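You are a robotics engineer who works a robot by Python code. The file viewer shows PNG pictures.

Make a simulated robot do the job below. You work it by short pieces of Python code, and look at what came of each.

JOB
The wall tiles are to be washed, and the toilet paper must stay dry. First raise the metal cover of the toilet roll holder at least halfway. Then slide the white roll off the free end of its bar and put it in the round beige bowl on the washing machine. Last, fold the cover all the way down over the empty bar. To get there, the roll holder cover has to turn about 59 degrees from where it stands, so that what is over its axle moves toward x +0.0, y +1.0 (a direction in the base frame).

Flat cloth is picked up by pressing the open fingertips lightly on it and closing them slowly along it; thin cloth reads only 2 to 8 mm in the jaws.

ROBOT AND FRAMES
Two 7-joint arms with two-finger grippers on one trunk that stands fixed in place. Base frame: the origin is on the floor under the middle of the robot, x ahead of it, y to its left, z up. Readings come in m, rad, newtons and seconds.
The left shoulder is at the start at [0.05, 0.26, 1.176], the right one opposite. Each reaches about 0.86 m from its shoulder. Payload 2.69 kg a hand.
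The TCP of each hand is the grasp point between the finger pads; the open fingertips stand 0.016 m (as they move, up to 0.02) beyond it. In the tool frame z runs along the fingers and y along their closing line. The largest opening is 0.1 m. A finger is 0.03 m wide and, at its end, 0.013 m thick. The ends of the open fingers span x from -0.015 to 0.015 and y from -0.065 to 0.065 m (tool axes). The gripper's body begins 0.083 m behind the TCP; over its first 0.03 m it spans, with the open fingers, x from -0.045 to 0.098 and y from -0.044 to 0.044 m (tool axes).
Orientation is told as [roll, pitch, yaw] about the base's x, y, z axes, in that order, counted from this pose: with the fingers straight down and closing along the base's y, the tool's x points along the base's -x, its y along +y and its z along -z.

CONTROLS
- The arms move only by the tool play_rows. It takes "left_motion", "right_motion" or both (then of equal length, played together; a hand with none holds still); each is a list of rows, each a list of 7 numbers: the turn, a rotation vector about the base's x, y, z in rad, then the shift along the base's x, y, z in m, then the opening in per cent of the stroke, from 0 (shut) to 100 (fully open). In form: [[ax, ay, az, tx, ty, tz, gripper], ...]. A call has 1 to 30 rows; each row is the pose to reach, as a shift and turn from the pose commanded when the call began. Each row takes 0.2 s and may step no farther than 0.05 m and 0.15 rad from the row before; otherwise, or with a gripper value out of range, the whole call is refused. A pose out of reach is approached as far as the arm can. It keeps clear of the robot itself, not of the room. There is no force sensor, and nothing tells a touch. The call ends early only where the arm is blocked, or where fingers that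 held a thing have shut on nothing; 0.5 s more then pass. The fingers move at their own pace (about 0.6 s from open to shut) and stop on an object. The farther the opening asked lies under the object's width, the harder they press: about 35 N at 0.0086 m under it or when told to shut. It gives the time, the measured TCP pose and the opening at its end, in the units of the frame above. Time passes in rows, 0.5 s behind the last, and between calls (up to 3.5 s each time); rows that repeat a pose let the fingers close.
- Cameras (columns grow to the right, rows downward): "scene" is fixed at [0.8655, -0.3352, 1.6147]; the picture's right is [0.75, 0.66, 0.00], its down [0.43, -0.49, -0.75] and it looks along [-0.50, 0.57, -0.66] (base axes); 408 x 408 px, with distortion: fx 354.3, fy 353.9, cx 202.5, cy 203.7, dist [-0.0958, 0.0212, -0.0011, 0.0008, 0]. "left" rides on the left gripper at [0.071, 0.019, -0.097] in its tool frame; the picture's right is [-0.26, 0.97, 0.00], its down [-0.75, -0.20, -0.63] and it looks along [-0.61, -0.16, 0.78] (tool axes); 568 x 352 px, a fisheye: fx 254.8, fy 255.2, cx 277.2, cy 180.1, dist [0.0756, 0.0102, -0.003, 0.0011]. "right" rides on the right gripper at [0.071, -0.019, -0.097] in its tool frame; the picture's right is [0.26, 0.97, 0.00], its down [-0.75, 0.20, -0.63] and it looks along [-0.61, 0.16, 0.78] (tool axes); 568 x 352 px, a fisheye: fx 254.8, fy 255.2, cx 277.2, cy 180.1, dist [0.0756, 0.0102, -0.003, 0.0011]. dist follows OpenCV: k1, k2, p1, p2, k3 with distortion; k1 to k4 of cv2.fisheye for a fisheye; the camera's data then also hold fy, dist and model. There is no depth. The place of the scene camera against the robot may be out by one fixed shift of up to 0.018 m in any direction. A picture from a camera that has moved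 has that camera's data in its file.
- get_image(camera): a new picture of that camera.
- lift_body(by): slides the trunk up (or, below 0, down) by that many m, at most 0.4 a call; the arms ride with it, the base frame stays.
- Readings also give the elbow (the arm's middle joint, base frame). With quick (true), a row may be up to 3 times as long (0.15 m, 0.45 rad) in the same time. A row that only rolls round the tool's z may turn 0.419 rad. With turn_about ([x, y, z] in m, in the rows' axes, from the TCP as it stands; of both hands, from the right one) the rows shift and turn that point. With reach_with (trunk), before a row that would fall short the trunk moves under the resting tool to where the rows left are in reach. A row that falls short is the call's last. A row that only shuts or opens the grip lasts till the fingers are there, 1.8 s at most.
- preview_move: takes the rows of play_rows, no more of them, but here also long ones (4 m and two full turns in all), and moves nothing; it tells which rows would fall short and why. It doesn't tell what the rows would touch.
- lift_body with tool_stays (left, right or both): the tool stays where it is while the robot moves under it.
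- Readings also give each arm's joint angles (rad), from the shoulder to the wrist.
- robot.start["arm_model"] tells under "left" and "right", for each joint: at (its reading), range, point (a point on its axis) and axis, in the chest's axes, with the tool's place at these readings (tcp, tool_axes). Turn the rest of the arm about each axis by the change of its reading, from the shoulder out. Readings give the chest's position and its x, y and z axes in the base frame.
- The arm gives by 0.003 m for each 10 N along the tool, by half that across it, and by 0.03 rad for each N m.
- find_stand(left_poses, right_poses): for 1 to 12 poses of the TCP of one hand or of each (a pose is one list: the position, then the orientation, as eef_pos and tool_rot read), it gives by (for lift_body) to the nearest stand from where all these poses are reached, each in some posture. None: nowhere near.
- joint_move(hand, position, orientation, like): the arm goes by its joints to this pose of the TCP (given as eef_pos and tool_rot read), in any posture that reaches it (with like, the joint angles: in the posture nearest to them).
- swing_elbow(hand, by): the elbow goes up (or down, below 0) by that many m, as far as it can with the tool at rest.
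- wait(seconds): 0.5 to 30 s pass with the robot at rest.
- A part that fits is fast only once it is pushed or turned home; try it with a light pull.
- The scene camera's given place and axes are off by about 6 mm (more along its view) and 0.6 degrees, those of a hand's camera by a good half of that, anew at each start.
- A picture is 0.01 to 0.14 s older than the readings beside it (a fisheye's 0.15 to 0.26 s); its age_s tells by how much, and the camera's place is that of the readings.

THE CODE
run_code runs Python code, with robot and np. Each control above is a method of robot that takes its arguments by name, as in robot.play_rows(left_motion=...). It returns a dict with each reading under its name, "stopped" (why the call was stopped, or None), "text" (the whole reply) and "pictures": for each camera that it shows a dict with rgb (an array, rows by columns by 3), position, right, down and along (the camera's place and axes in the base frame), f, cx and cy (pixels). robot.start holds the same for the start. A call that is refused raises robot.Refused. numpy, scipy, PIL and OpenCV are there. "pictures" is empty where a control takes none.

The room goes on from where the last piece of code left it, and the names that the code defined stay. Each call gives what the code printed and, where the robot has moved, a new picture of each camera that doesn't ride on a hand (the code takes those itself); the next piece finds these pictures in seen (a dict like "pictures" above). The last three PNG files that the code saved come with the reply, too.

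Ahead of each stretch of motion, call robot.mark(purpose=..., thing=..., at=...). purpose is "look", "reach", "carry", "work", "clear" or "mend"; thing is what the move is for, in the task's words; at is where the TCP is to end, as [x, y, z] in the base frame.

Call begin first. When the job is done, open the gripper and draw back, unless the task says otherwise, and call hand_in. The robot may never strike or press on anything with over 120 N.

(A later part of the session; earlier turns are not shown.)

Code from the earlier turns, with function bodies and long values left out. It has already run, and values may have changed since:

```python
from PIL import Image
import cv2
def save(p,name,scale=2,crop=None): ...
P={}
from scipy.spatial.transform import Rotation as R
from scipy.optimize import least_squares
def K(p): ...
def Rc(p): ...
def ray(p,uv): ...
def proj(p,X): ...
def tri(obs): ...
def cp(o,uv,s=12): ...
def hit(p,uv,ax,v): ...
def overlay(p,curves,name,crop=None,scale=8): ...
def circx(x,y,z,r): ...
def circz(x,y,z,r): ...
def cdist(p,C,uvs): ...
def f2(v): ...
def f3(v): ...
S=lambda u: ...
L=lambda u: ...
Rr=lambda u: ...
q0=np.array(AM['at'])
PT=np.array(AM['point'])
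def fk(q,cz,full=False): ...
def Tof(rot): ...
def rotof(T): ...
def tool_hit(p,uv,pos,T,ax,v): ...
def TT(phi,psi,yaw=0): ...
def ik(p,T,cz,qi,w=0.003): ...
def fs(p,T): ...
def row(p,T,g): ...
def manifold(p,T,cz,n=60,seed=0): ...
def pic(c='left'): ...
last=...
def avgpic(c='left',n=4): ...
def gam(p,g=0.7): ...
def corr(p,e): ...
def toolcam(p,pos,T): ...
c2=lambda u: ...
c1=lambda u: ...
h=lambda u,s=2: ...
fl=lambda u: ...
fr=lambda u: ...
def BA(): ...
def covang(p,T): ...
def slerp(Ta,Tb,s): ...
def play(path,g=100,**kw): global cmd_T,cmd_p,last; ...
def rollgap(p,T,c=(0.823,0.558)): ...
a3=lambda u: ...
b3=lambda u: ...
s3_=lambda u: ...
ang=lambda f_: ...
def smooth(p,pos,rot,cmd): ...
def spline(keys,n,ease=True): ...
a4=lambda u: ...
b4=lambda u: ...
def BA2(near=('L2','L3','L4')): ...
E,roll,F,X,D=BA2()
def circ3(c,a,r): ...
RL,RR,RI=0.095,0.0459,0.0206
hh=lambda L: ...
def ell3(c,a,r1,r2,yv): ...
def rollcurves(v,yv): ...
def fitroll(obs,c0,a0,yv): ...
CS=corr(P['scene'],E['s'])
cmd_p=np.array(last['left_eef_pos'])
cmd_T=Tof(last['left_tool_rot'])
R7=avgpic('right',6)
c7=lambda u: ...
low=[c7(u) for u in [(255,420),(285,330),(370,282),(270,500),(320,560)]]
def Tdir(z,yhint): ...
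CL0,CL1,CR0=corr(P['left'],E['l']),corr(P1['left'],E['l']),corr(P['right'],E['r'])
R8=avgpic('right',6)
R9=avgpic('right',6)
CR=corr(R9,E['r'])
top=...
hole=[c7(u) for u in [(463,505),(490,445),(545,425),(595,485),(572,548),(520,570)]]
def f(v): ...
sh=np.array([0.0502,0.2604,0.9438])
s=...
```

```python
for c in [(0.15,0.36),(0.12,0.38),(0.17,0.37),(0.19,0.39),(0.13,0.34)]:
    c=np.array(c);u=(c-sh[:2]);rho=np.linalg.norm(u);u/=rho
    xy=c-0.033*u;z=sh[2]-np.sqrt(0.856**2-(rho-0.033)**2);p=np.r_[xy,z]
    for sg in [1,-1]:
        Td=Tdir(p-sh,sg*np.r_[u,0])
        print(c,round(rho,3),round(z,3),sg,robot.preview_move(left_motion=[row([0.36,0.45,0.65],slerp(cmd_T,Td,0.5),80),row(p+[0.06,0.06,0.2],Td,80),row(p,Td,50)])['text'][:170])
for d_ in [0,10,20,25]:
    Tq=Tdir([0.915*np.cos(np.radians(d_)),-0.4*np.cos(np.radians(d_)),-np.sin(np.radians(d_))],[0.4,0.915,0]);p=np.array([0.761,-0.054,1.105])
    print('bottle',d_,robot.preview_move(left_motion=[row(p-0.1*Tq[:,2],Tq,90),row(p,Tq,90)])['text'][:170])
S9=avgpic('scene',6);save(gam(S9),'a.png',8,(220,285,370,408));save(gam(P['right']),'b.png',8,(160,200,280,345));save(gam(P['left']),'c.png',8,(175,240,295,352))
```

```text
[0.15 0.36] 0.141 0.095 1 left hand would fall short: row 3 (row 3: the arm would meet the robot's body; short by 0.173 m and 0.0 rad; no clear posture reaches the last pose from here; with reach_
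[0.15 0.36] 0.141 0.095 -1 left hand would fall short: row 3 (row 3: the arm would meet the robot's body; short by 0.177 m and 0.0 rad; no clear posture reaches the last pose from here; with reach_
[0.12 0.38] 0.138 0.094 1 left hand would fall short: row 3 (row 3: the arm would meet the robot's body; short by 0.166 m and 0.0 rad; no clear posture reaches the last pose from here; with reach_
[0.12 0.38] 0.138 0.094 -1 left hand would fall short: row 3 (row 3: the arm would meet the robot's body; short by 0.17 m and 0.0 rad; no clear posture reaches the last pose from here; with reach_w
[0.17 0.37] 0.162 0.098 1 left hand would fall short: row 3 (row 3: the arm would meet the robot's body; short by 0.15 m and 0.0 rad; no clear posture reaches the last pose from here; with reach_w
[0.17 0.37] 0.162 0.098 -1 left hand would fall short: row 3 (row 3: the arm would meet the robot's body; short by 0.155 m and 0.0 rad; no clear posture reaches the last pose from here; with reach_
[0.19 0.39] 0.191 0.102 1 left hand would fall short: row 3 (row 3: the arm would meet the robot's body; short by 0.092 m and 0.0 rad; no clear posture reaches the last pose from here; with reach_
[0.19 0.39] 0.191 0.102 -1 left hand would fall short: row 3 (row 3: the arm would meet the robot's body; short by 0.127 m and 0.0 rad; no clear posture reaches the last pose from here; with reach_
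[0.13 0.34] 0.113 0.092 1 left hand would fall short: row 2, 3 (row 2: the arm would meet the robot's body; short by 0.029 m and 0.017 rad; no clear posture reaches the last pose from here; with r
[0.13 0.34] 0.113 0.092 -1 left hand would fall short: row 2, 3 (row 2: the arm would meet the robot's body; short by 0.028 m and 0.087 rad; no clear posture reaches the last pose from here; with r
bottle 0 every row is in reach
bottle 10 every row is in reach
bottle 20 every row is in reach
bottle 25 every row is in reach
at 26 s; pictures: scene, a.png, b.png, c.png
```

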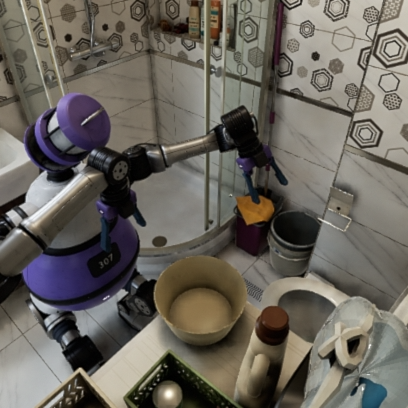

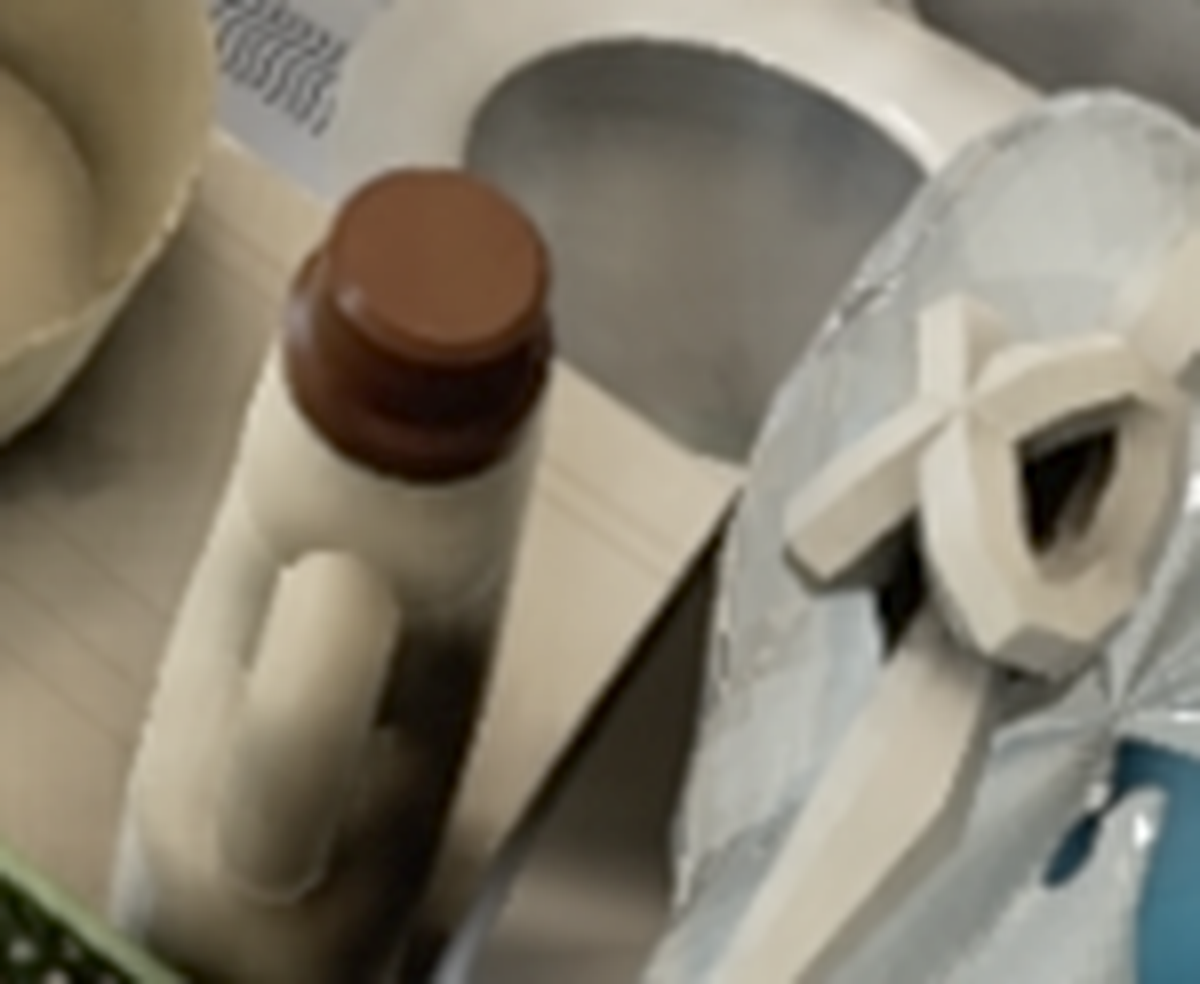

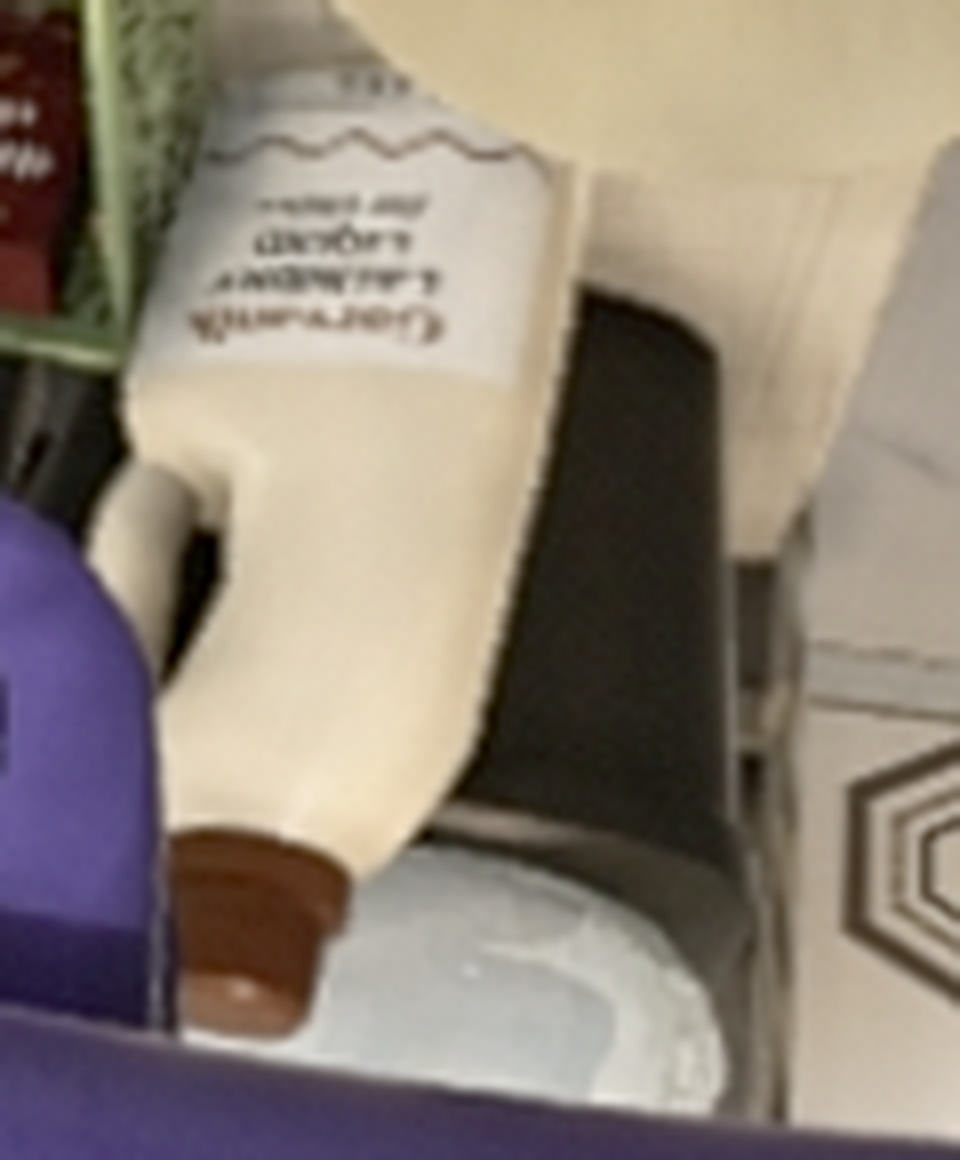

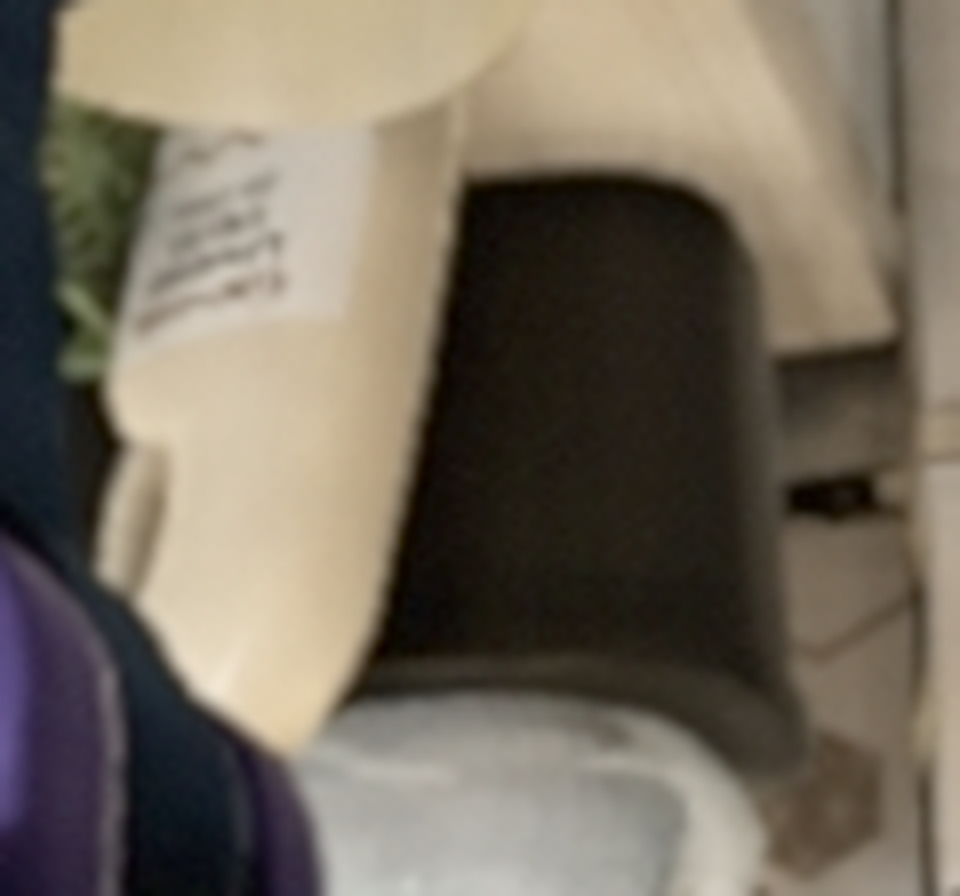

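```python
import time
def test(az,rho,L_=0.856,tilt=None,sg=1):
    u=np.array([np.cos(np.radians(az)),np.sin(np.radians(az)),0]);d=u*rho/L_+np.array([0,0,-np.sqrt(1-(rho/L_)**2)])
    zt=d if tilt is None else u*np.sin(np.radians(tilt))+np.array([0,0,-np.cos(np.radians(tilt))])
    p=sh+(L_-0.205)*d+0.205*zt;Td=Tdir(zt,sg*u)
    d2=u*0.38+np.array([0,0,-0.925])
    t=robot.preview_move(left_motion=[row([0.36,0.45,0.65],slerp(cmd_T,Td,0.5),80),row(sh+0.8*d2,Td,80),row(sh+0.64*d2+0.205*zt,Td,80),row(p,Td,50)])['text']
    return p,t
t0=time.time()
for az in [15,30,45,60,75,90]:
    for rho in [0.14,0.17,0.2,0.23,0.26]:
        p,t=test(az,rho)
        ok='every row' in t
        if ok or 'another posture' in t:print(az,rho,p,t[:200])
        if ok:break
print(time.time()-t0)
```

```text
30 0.26 [0.2754 0.3904 0.1282] every row is in reach
45 0.23 [0.2128 0.423  0.1193] every row is in reach
60 0.2 [0.1502 0.4336 0.1115] every row is in reach
75 0.2 [0.102  0.4536 0.1115] every row is in reach
90 0.2 [0.0502 0.4604 0.1115] every row is in reach
9.690249919891357
at 26 s; pictures: scene
```

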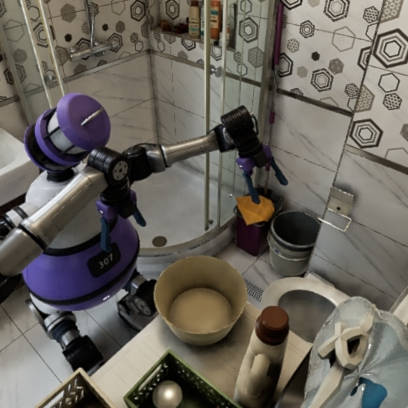

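```python
for az in [45,55,65,75,85,95,110]:
    lo,hi=0.15,0.25
    for i in range(5):
        m=(lo+hi)/2
        if 'every row' in test(az,m,0.857,0)[1]:hi=m
        else:lo=m
    print(az,round(hi,3),test(az,hi,0.857,0),test(az,lo,0.857,0)[1][:200])
best=max((np.linalg.norm(fk(np.r_[q0[:3],e,q0[4:]],0,True)[2][5]-PT[1]),e) for e in np.linspace(0.035,0.4,50));print(best)
```

```text
45 0.234 (array([0.1763, 0.3865, 0.1117]), 'every row is in reach') left hand would fall short: row 4 (row 4: the arm would meet the robot's body; short by 0.004 m and 0.0 rad; no clear posture reaches the last pose from here; with reach_with the robot looks for a pla
55 0.222 (array([0.147 , 0.3987, 0.109 ]), 'every row is in reach') left hand would fall short: row 4 (row 4: the arm would meet the robot's body; short by 0.004 m and 0.0 rad; no clear posture reaches the last pose from here; with reach_with the robot looks for a pla
65 0.213 (array([0.1185, 0.4069, 0.1072]), 'every row is in reach') left hand would fall short: row 4 (row 4: the arm would meet the robot's body; short by 0.006 m and 0.0 rad; no clear posture reaches the last pose from here; with reach_with the robot looks for a pla
75 0.209 (array([0.0914, 0.4143, 0.1066]), 'every row is in reach') left hand would fall short: row 4 (row 4: the arm would meet the robot's body; short by 0.006 m and 0.0 rad; no clear posture reaches the last pose from here; with reach_with the robot looks for a pla
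85 0.209 (array([0.0641, 0.4191, 0.1066]), 'every row is in reach') left hand would fall short: row 4 (row 4: the arm would meet the robot's body; short by 0.006 m and 0.0 rad; no clear posture reaches the last pose from here; with reach_with the robot looks for a pla
95 0.216 (array([0.0359, 0.4238, 0.1078]), 'every row is in reach') left hand would fall short: row 4 (row 4: the arm would meet the robot's body; short by 0.004 m and 0.0 rad; no clear posture reaches the last pose from here; with reach_with the robot looks for a pla
110 0.228 (array([-0.0092,  0.4235,  0.1103]), 'every row is in reach') left hand would fall short: row 4 (row 4: the arm would meet the robot's body; short by 0.005 m and 0.0 rad; no clear posture reaches the last pose from here; with reach_with the robot looks for a pla
(np.float64(0.6511752685465957), np.float64(0.12438775510204082))
at 26 s; pictures: scene
```

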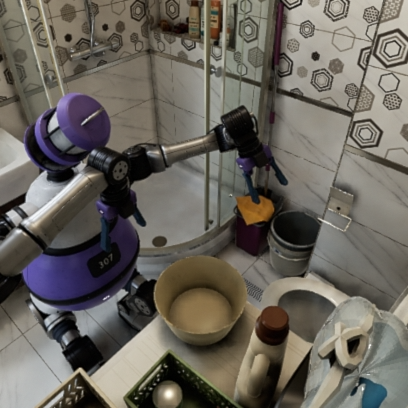

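```python
def test2(az,rho,tilt,yaw,g=45,L_=0.857):
    u=np.array([np.cos(np.radians(az)),np.sin(np.radians(az)),0]);d=u*rho/L_+np.array([0,0,-np.sqrt(1-(rho/L_)**2)])
    zt=u*np.sin(np.radians(tilt))+np.array([0,0,-np.cos(np.radians(tilt))])
    p=sh+(L_-0.205)*d+0.205*zt;Td=Tdir(zt,[np.cos(np.radians(yaw)),np.sin(np.radians(yaw)),0]);d2=u*0.38+np.array([0,0,-0.925])
    t=robot.preview_move(left_motion=[row([0.36,0.45,0.65],slerp(cmd_T,Td,0.5),g),row(sh+0.8*d2,Td,g),row(sh+0.64*d2+0.205*zt,Td,g),row(p,Td,g)])['text']
    return p,t
for tilt,yaw in [(12,70),(6,70),(0,70),(0,0),(0,-20),(0,140),(0,-90),(6,0)]:
    lo,hi=0.15,0.25
    for i in range(5):
        m=(lo+hi)/2
        if 'every row' in test2(70,m,tilt,yaw)[1]:hi=m
        else:lo=m
    print(tilt,yaw,round(hi,3),test2(70,hi,tilt,yaw)[0])
for z in [0.3,0.35,0.4,0.45]:
    print(z,'L0',hit(CL0,h((700,153)),2,z),'L1',hit(CL1,h((722,196)),2,z),'R0',hit(CR0,h((748,209)),2,z),'R1',hit(CR,h((785,258)),2,z))
print('view edge',[hit(CR,(u,0),2,0.1) for u in (370,390,410,430)])
CS=corr(S9,E['s']);sc=lambda L:[cp((220,285),u,8) for u in L];rcx=lambda L:[cp((160,200),u,8) for u in L]
tS=sc([(328,250),(360,190),(430,167),(510,195),(550,270),(520,335),(450,358),(370,328)]);tR=rcx([(185,1025),(240,1040),(290,1032),(308,1010)])
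bS=sc([(286,340),(320,420),(420,484),(490,465),(540,385)]);bR=rcx([(175,833),(240,827),(310,843),(350,878)])
def f(v):
    x,y,z1,r1,z0,r0=v;return cdist(CS,circz(x,y,z1,r1),tS)+cdist(CR0,circz(x,y,z1,r1),tR)+cdist(CS,circz(x,y,z0,r0),bS)+cdist(CR0,circz(x,y,z0,r0),bR)
s=least_squares(f,[0.76,-0.054,1.148,0.022,1.10,0.028],x_scale=0.005);print('cap',s.x,np.round(s.fun,1));cap=s.x
for u in [(580,250),(478,740),(125,400),(90,550)]:print('body',hit(CR0,cp((160,200),u,8),0,cap[0]))
print('label',tri([(CR0,cp((160,200),(512,385),8)),(CL0,cp((175,240),(342,317),8))]))
```

```text
12 70 0.184 [0.1128 0.4323 0.1065]
6 70 0.184 [0.1055 0.4123 0.1032]
0 70 0.209 [0.1047 0.4101 0.1066]
0 0 0.197 [0.1014 0.4011 0.1042]
0 -20 0.197 [0.1014 0.4011 0.1042]
0 140 0.234 [0.1112 0.428  0.1117]
0 -90 0.209 [0.1047 0.4101 0.1066]
6 0 0.188 [0.1063 0.4146 0.1037]
0.3 L0 [0.5234 0.5177 0.3   ] L1 [0.5228 0.4969 0.3   ] R0 [0.5216 0.5036 0.3   ] R1 [0.5199 0.4955 0.3   ]
0.35 L0 [0.5062 0.5072 0.35  ] L1 [0.5006 0.4847 0.35  ] R0 [0.5077 0.4781 0.35  ] R1 [0.502  0.4631 0.35  ]
0.4 L0 [0.489  0.4967 0.4   ] L1 [0.4783 0.4725 0.4   ] R0 [0.4938 0.4527 0.4   ] R1 [0.4841 0.4307 0.4   ]
0.45 L0 [0.4719 0.4862 0.45  ] L1 [0.4561 0.4602 0.45  ] R0 [0.4799 0.4273 0.45  ] R1 [0.4663 0.3983 0.45  ]
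view edge [array([0.1393, 0.3033, 0.1   ]), array([0.1104, 0.3738, 0.1   ]), array([0.0786, 0.4465, 0.1   ]), array([0.0435, 0.5222, 0.1   ])]
cap [ 0.7622 -0.0548  1.1547  0.0208  1.1081  0.0237] [0.8 0.9 1.6 1.6 1.2 0.1 0.8 1.1 1.4 2.1 1.6 1.3 1.  1.5 0.6 0.7 0.8 0.4
 3.4 1.9 4.1]
body [0.7622 0.009  0.9004]
body [0.7622 0.0007 1.0737]
body [ 0.7622 -0.1166  0.988 ]
body [ 0.7622 -0.1136  1.0384]
label (array([ 0.7218, -0.006 ,  0.9847]), [array([-0., -0.]), array([0., 0.])])
at 26 s; pictures: scene
```

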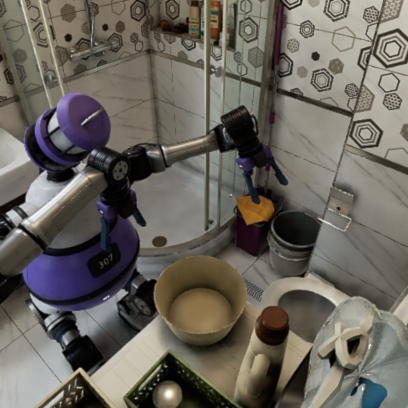

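```python
def Th(yaw,pitch):
    y_,p_=np.radians([yaw,pitch]);return Tdir([np.cos(y_)*np.cos(p_),np.sin(y_)*np.cos(p_),-np.sin(p_)],[-np.sin(y_),np.cos(y_),0])
def play(path,g=100,**kw):
    global cmd_p,cmd_T,last
    gs=g if hasattr(g,'__len__') else [g]*len(path)
    r=robot.play_rows(left_motion=[row(p,T,gg) for (p,T),gg in zip(path,gs)],**kw)
    cmd_p,cmd_T=np.array(path[-1][0],float),path[-1][1];last=r
    print('stopped:',r['stopped'],'| pos',r['left_eef_pos'],'err',np.array(r['left_eef_pos'])-cmd_p,'rot err',R.from_matrix(Tof(r['left_tool_rot'])@cmd_T.T).as_rotvec(),'w',r['left_gripper_width'],'q',r['left_joint angles'],'el',r['left_elbow'],'chest',r['chest position'])
    if r['stopped']:
        print(r['text']);cmd_p=np.array(r['left_eef_pos']);cmd_T=Tof(r['left_tool_rot'])
    return r
def check(path,g=100):
    t=robot.preview_move(left_motion=[row(p,T,g) for p,T in path])['text'];print(t);return 'every row' in t
def look(n=4): return smooth(avgpic('left',n),last['left_eef_pos'],last['left_tool_rot'],cmd_p)
Tq=Th(-22,20);pc=np.array([0.762,-0.055,1.125]);ppre=pc-0.085*Tq[:,2]
path=spline([(cmd_p,cmd_T),([0.58,0.18,1.12],slerp(cmd_T,Tq,0.6)),(ppre,Tq)],15)
assert check(path+[(pc,Tq)])
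robot.mark(purpose="mend",thing="detergent bottle, borrowed to draw the fallen roll into reach",at=ppre.tolist())
play(path,85)
P10=look();save(gam(P10),'a.png',2.5);S10=avgpic('scene');save(gam(S10),'b.png',4,(130,160,408,408))
```

```text
every row is in reach
stopped: None | pos [0.687, -0.0248, 1.1543] err [-0.0009  0.0003  0.0002] rot err [0.0017 0.0023 0.0009] w 0.0853 q [1.88, 0.087, -1.103, 1.063, 0.911, -1.133, 0.623] el [0.3619, 0.2704, 1.0526] chest [-0.0004, 0.0001, 0.9427]
cam est [[0.4, -0.1, 1.1], [-0.7, 0.2, -0.4], [0.3, -0.1, -0.7]]
at 30 s; pictures: scene, a.png, b.png
```

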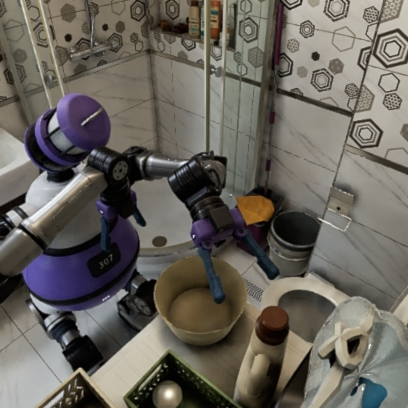

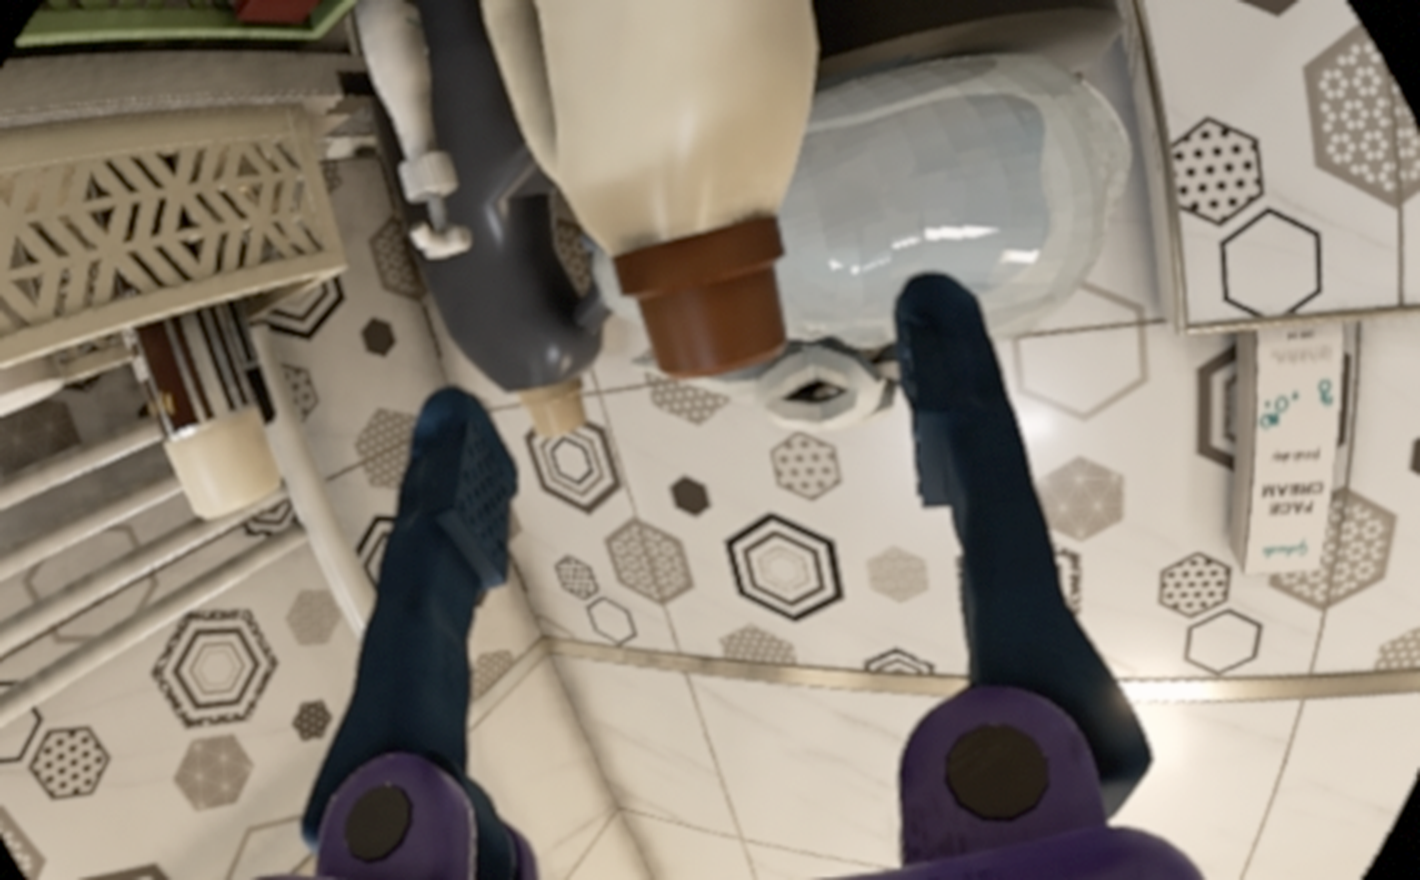

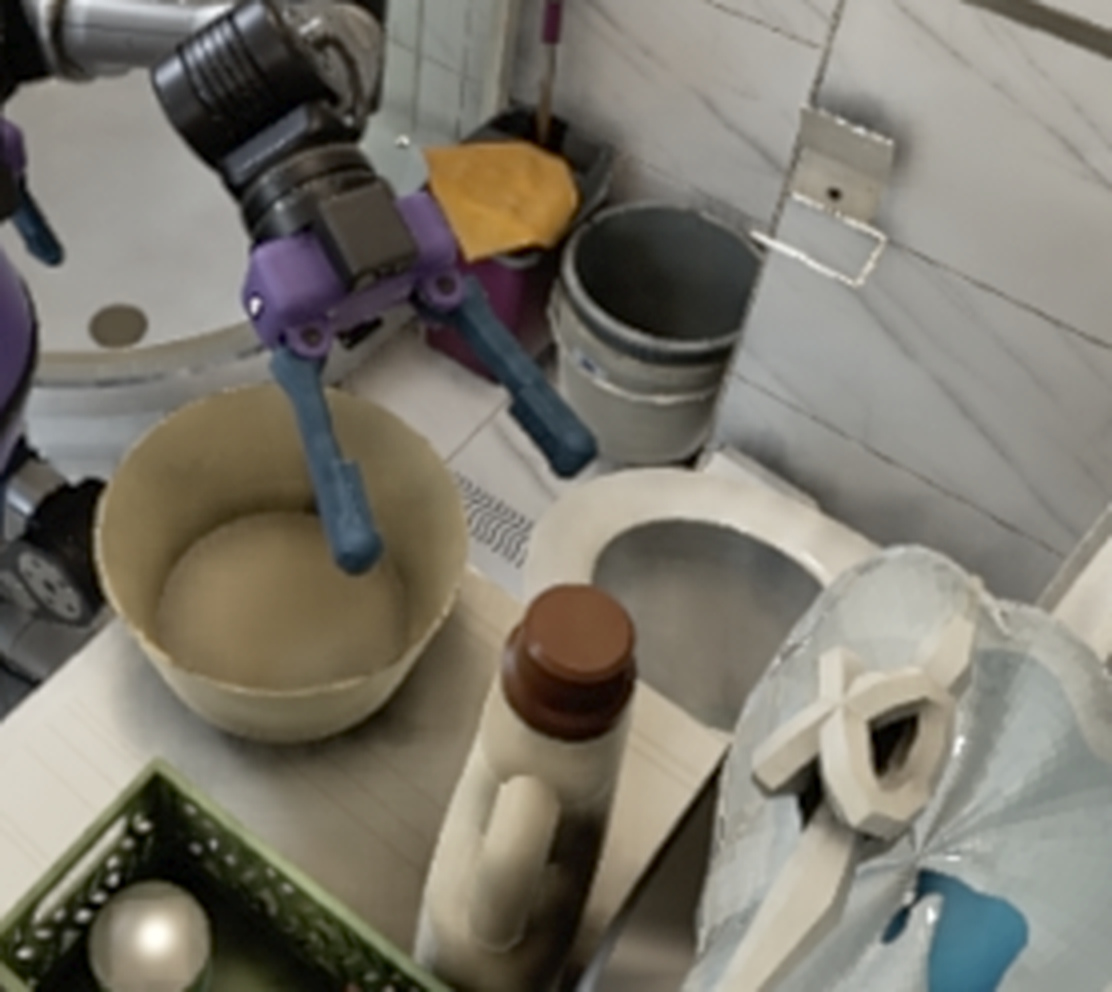

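```python
C10=corr(P10,E['l'])
bL=hh([(615,258),(660,245),(720,228),(777,216)]);mL=hh([(624,294),(680,285),(740,270),(783,256)]);tL=hh([(657,368),(700,376),(750,366),(785,345)])
def f(v):
    x,y,z1,r1,z0,r0,zm=v;return cdist(CS,circz(x,y,z1,r1),tS)+cdist(CS,circz(x,y,z0,r0),bS)+cdist(C10,circz(x,y,z0,r0),bL)+cdist(C10,circz(x,y,zm,r0),mL)+cdist(C10,circz(x,y,z1,r1),tL)
s=least_squares(f,[0.76,-0.054,1.148,0.022,1.10,0.027,1.12],x_scale=0.005);print('cap',s.x,np.round(s.fun,1));cap=s.x
x,y,z1,r1,z0,r0,zm=cap
overlay(gam(C10),[(circz(x,y,z1,r1),'red'),(circz(x,y,z0,r0),'lime'),(circz(x,y,zm,r0),'yellow')],'a.png',(200,40,360,180),7)
for u in [(818,50),(795,170),(490,40)]:print(hit(C10,h(u,2.5),0,x))
```

```text
cap [ 0.7621 -0.054   1.1544  0.0211  1.1169  0.027   1.1298] [0.9 1.1 2.1 2.1 1.6 0.1 1.  1.4 0.7 0.9 0.6 0.7 2.4 0.1 0.5 0.3 1.4 1.3
 1.6 1.4 1.5 0.1 0.2 1.4 1.3]
[ 0.7621 -0.0023  1.0766]
[ 0.7621 -0.0162  1.1058]
[ 0.7621 -0.1062  1.0323]
at 30 s; pictures: a.png
```

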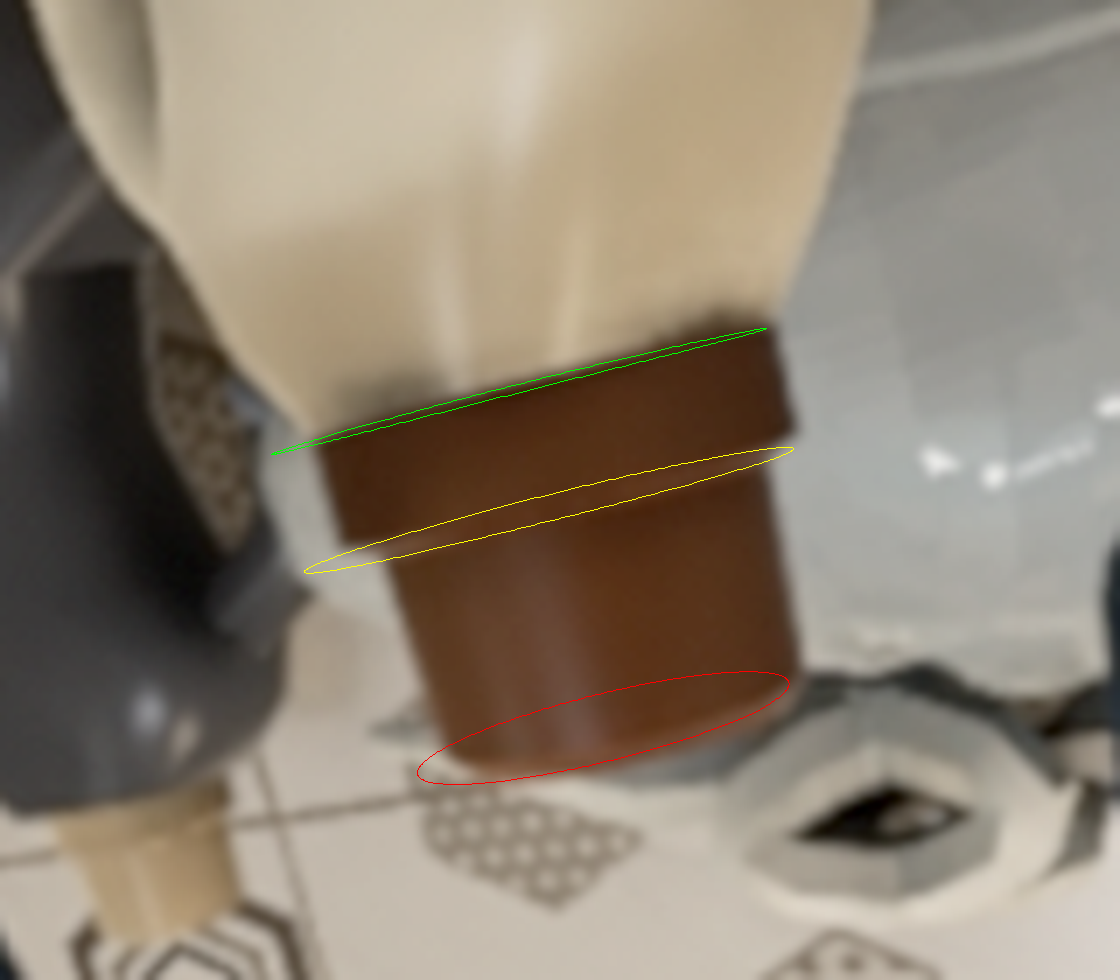

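```python
axisB=np.array([0.7625,-0.052,1.130]);pb=axisB+0.004*Tq[:,2]
path=spline([(cmd_p,cmd_T),(pb,Tq)],7)
assert check(path+[(pb+[0,0,0.03],Tq)])
robot.mark(purpose="mend",thing="detergent bottle, borrowed to draw the fallen roll into reach",at=(pb+[0,0,0.012]).tolist())
play(path+[path[-1]],[85,85,82,78,75,72,72,0])
P11=look();S11=avgpic('scene')
play([(pb+[0,0,z],Tq) for z in (0.003,0.008,0.012)],0)
P12=look();S12=avgpic('scene')
def side(ps,crop,scale,name):
    Image.fromarray(np.hstack([np.array(overlay(gam(p),[],None,crop,scale)) for p in ps])).save(name)
side([P11,P12],(150,20,420,290),3,'a.png');side([S11,S12],(190,240,330,408),5,'b.png')
```

```text
left hand would fall short: row 8 (row 8: the arm is stretched; short by 0.009 m and 0.0 rad; the last pose is in reach with the trunk moved by 0.15 m; with reach_with the robot looks for a place from which the rows are in reach)
Traceback (most recent call last):
  File "code46", line 4, in <module>
    assert check(path+[(pb+[0,0,0.03],Tq)])
           ~~~~~^^^^^^^^^^^^^^^^^^^^^^^^^^^
AssertionError
at 30 s; pictures: scene
```

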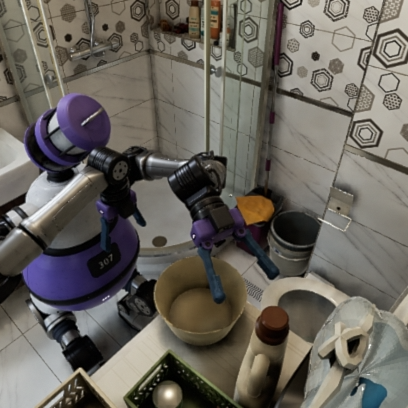

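```python
Tq=Th(-22,14);pb=axisB+0.004*Tq[:,2]
path=spline([(cmd_p,cmd_T),(pb,Tq)],7)
Tf=Th(-2,19)
assert check(path+[(pb+[0,0,0.02],Tq),([0.72,0.23,1.15],Th(-15,14)),([0.55,0.42,0.95],Th(-5,14)),([0.40,0.5,0.7],Th(-2,14)),([0.41,0.51,0.315],Tf),([0.225,0.44,0.31],Tf)])
robot.mark(purpose="mend",thing="detergent bottle, borrowed to draw the fallen roll into reach",at=(pb+[0,0,0.012]).tolist())
play(path+[path[-1]],[85,85,82,78,75,72,72,0])
P11=look();S11=avgpic('scene')
play([(pb+[0,0,z],Tq) for z in (0.003,0.008,0.012)],0)
P12=look();S12=avgpic('scene')
def side(ps,crop,scale,name):
    Image.fromarray(np.hstack([np.array(overlay(gam(p),[],None,crop,scale)) for p in ps])).save(name)
side([P11,P12],(150,20,420,290),3,'a.png');side([S11,S12],(190,240,330,408),5,'b.png')
```

```text
every row is in reach
stopped: None | pos [0.7665, -0.0545, 1.1304] err [ 0.0004 -0.001   0.0014] rot err [ 0.004  -0.0012  0.0005] w 0.0482 q [1.838, -0.11, -1.103, 0.644, 0.848, -0.81, 0.478] el [0.3642, 0.2073, 1.04] chest [-0.0003, 0.0001, 0.9427]
cam est [[-0.2, 0.4, 0.7], [0.3, -0.7, 0.4], [-0.1, 0.3, -1.0]]
stopped: None | pos [0.7659, -0.055, 1.1412] err [-0.0002 -0.0015  0.0002] rot err [0.0049 0.0028 0.0015] w 0.0482 q [1.868, -0.134, -1.082, 0.592, 0.871, -0.819, 0.442] el [0.3584, 0.1985, 1.0474] chest [0.0015, 0.0006, 0.943]
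cam est [[-0.9, 0.5, 0.3], [0.3, -1.0, -0.1], [0.5, 0.5, -0.2]]
at 34 s; pictures: scene, a.png, b.png
```

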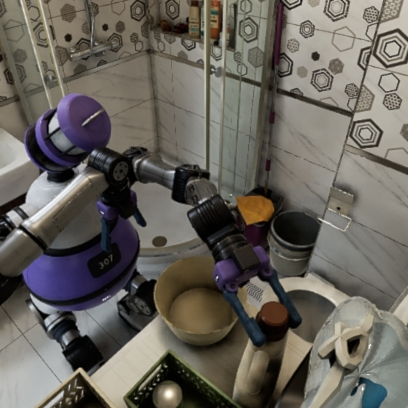

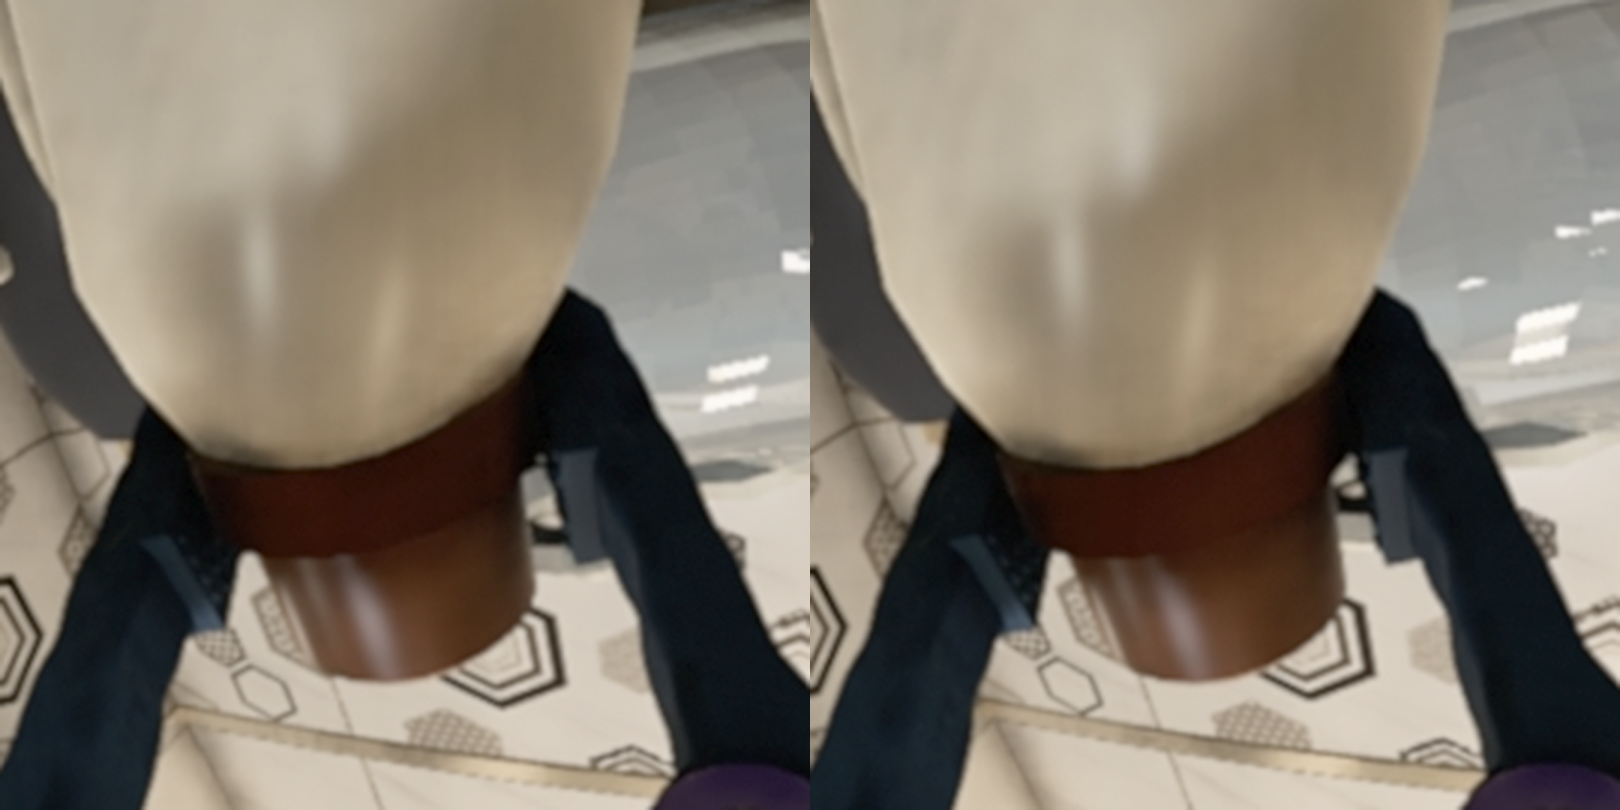

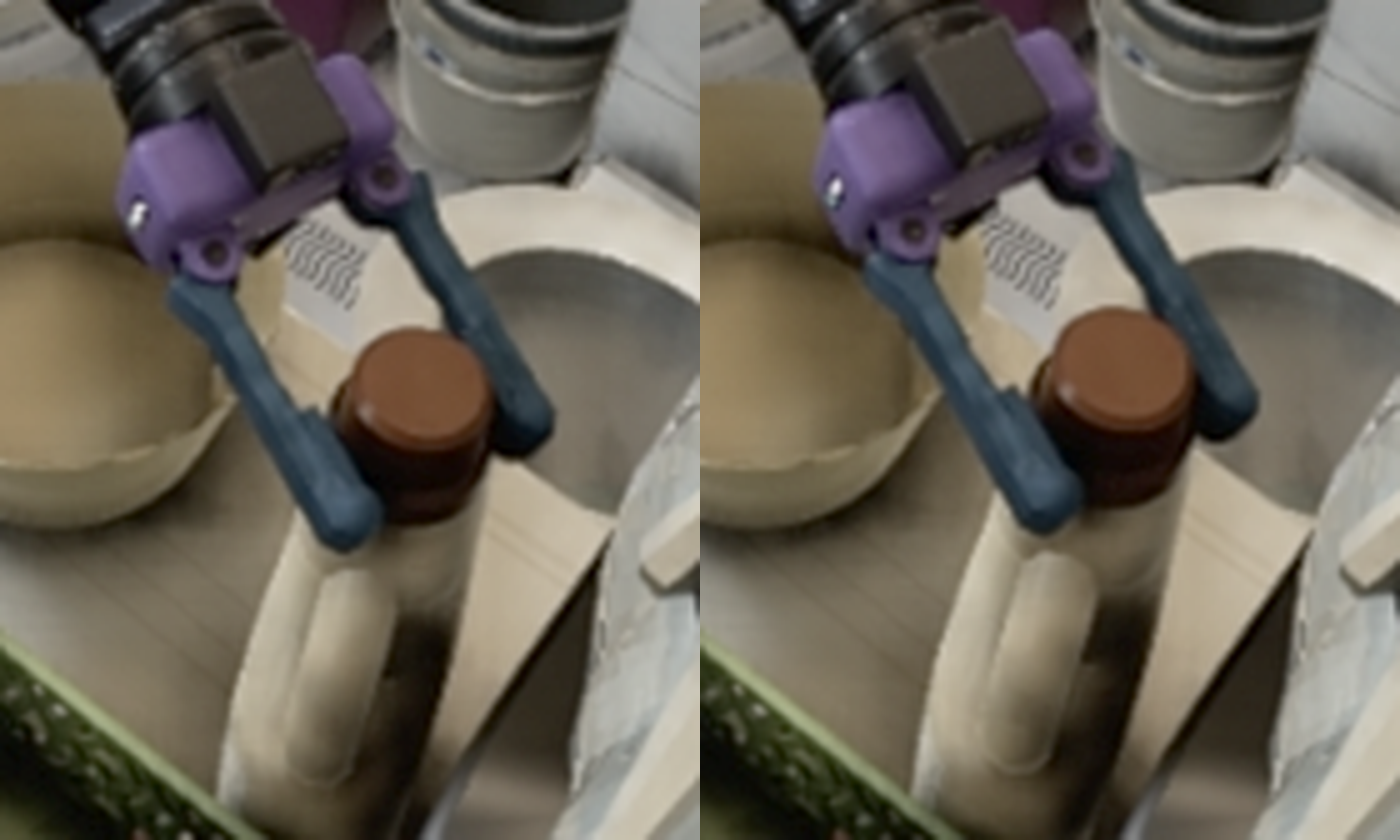

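```python
def slip(Pa,Pb,crop=(225,165,330,250)):
    g=lambda p:np.asarray(p['rgb'])[crop[1]:crop[3],crop[0]:crop[2]].mean(2).astype(np.float32)
    M=np.eye(2,3,dtype=np.float32);return cv2.findTransformECC(g(Pa),g(Pb),M,cv2.MOTION_TRANSLATION)[1][:,2]
print('slip px',slip(P11,P12))
roll0=np.array([0.296,0.469]);goal=np.array([0.115,0.425]);dv=(roll0-goal)/np.linalg.norm(roll0-goal);yawp=np.degrees(np.arctan2(dv[1],dv[0]));print(dv,yawp)
Tp=Th(-22+yawp,14);st=np.r_[roll0+0.116*dv,0.42]
keysB=[(cmd_p,cmd_T),([0.745,0.0,1.152],Tq),([0.735,0.13,1.155],Tq),([0.69,0.26,1.135],Th(-19,14)),([0.58,0.38,0.99],Th(-13,14)),([0.47,0.465,0.79],Tp),([0.415,0.495,0.62],Tp),(st,Tp)]
path=spline(keysB,30)
box=np.array([(x,y,z) for x in(-0.042,0.042) for y in (-0.066,0.062) for z in (-0.282,)])-0.004*Tq[:,2];boxT=box@Tq
q=np.array(last['left_joint angles']);pv=cmd_p
for p,T in path:
    q,e=ik(p,T,0.9435,q,3e-4);W=p+boxT@T.T;print(np.round(p,3),np.round(q,2),'el',np.round(fk(q,0.9435,True)[2][3],2),np.round(W.min(0),3),np.round(W.max(0)[:2],3),round(np.linalg.norm(p-pv),3));pv=p
check(path,0)
```

```text
slip px [-0.2013 -0.6817]
[0.9717 0.2362] 13.663229340128513
[ 0.758 -0.037  1.145] [ 1.84 -0.05 -1.09  0.72  0.85 -0.86  0.49] el [0.36 0.22 1.04] [ 0.712 -0.102  0.864] [0.796 0.026] 0.019
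[ 0.749 -0.016  1.15 ] [ 1.83  0.03 -1.08  0.84  0.85 -0.9   0.51] el [0.37 0.25 1.04] [ 0.703 -0.081  0.869] [0.787 0.047] 0.023
[0.744 0.009 1.152] [ 1.82  0.1  -1.07  0.94  0.87 -0.93  0.51] el [0.37 0.28 1.03] [ 0.698 -0.056  0.871] [0.782 0.072] 0.026
[0.741 0.039 1.154] [ 1.8   0.18 -1.06  1.01  0.89 -0.95  0.49] el [0.37 0.3  1.03] [ 0.696 -0.025  0.873] [0.78  0.103] 0.031
[0.739 0.074 1.154] [ 1.78  0.27 -1.04  1.07  0.93 -0.96  0.45] el [0.36 0.33 1.02] [0.694 0.01  0.873] [0.778 0.138] 0.035
[0.737 0.112 1.155] [ 1.77  0.35 -1.01  1.13  0.98 -0.97  0.4 ] el [0.36 0.36 1.02] [0.691 0.047 0.874] [0.775 0.175] 0.038
[0.731 0.151 1.154] [ 1.75  0.44 -0.99  1.18  1.02 -0.98  0.37] el [0.35 0.38 1.01] [0.685 0.086 0.873] [0.77  0.214] 0.039
[0.72  0.192 1.15 ] [ 1.72  0.54 -0.97  1.27  1.05 -0.99  0.35] el [0.34 0.42 1.  ] [0.673 0.127 0.869] [0.76  0.257] 0.044
[0.703 0.233 1.142] [ 1.69  0.65 -0.95  1.36  1.08 -1.01  0.34] el [0.32 0.45 0.99] [0.655 0.167 0.861] [0.744 0.298] 0.045
[0.685 0.268 1.132] [ 1.65  0.76 -0.92  1.46  1.11 -1.01  0.34] el [0.3  0.48 0.98] [0.636 0.201 0.851] [0.727 0.334] 0.04
[0.664 0.298 1.111] [ 1.59  0.88 -0.91  1.58  1.12 -1.    0.37] el [0.27 0.5  0.96] [0.614 0.23  0.83 ] [0.708 0.364] 0.042
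[0.639 0.326 1.079] [ 1.5   1.02 -0.89  1.72  1.12 -0.95  0.42] el [0.24 0.53 0.94] [0.588 0.257 0.798] [0.684 0.393] 0.049
[0.613 0.35  1.041] [ 1.4   1.18 -0.89  1.85  1.11 -0.86  0.48] el [0.19 0.56 0.93] [0.56  0.281 0.76 ] [0.659 0.418] 0.053
[0.588 0.373 1.002] [ 1.29  1.33 -0.91  1.96  1.08 -0.74  0.56] el [0.14 0.58 0.93] [0.533 0.303 0.721] [0.635 0.442] 0.052
[0.563 0.395 0.964] [ 1.21  1.48 -0.96  2.05  1.01 -0.59  0.65] el [0.1  0.59 0.94] [0.508 0.323 0.683] [0.612 0.464] 0.049
[0.539 0.415 0.925] [ 1.15  1.62 -1.06  2.12  0.87 -0.43  0.79] el [0.06 0.59 0.95] [0.483 0.343 0.644] [0.589 0.484] 0.05
[0.516 0.433 0.885] [ 1.19  1.72 -1.26  2.16  0.58 -0.31  1.04] el [0.02 0.59 0.96] [0.459 0.361 0.604] [0.566 0.503] 0.05
[0.494 0.449 0.843] [ 1.41  1.78 -1.61  2.18  0.22 -0.24  1.32] el [0.   0.59 0.95] [0.436 0.376 0.562] [0.545 0.519] 0.05
[0.474 0.462 0.801] [ 1.72  1.85 -2.01  2.17 -0.07 -0.2   1.48] el [-0.02  0.58  0.92] [0.415 0.389 0.52 ] [0.527 0.533] 0.048
[0.456 0.473 0.758] [ 1.99  1.95 -2.34  2.14 -0.22 -0.14  1.49] el [-0.04  0.57  0.89] [0.397 0.4   0.477] [0.509 0.544] 0.048
[0.438 0.483 0.714] [ 2.16  2.07 -2.54  2.08 -0.31 -0.05  1.43] el [-0.06  0.55  0.85] [0.379 0.41  0.433] [0.491 0.554] 0.048
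[0.424 0.491 0.671] [ 1.9   1.9  -2.57  2.    1.55  0.33 -0.36] el [-0.03  0.58  0.9 ] [0.365 0.417 0.39 ] [0.477 0.562] 0.046
[0.416 0.495 0.63 ] [ 1.65  1.69 -2.57  1.91  1.59  0.64 -0.3 ] el [0.02 0.59 0.92] [0.357 0.421 0.349] [0.468 0.565] 0.042
[0.413 0.495 0.591] [ 1.46  1.51 -2.57  1.8   1.67  0.87 -0.26] el [0.08 0.59 0.92] [0.354 0.422 0.31 ] [0.466 0.566] 0.039
[0.412 0.496 0.554] [ 1.31  1.36 -2.56  1.69  1.73  1.03 -0.23] el [0.12 0.58 0.91] [0.352 0.422 0.273] [0.464 0.567] 0.037
[0.41  0.496 0.52 ] [ 1.18  1.23 -2.55  1.58  1.79  1.14 -0.18] el [0.16 0.57 0.88] [0.351 0.423 0.239] [0.463 0.567] 0.034
[0.41  0.496 0.489] [ 1.07  1.13 -2.54  1.46  1.84  1.22 -0.14] el [0.18 0.55 0.86] [0.35  0.423 0.208] [0.462 0.567] 0.031
[0.409 0.496 0.462] [ 0.98  1.04 -2.53  1.35  1.88  1.27 -0.09] el [0.19 0.54 0.83] [0.35  0.423 0.181] [0.462 0.567] 0.027
[0.409 0.496 0.439] [ 0.91  0.96 -2.52  1.25  1.92  1.3  -0.05] el [0.2  0.52 0.81] [0.349 0.423 0.158] [0.461 0.567] 0.023
[0.409 0.496 0.42 ] [ 0.84  0.9  -2.51  1.15  1.95  1.31 -0.01] el [0.2  0.51 0.79] [0.349 0.423 0.139] [0.461 0.567] 0.019
every row is in reach
at 34 s; pictures: scene
```

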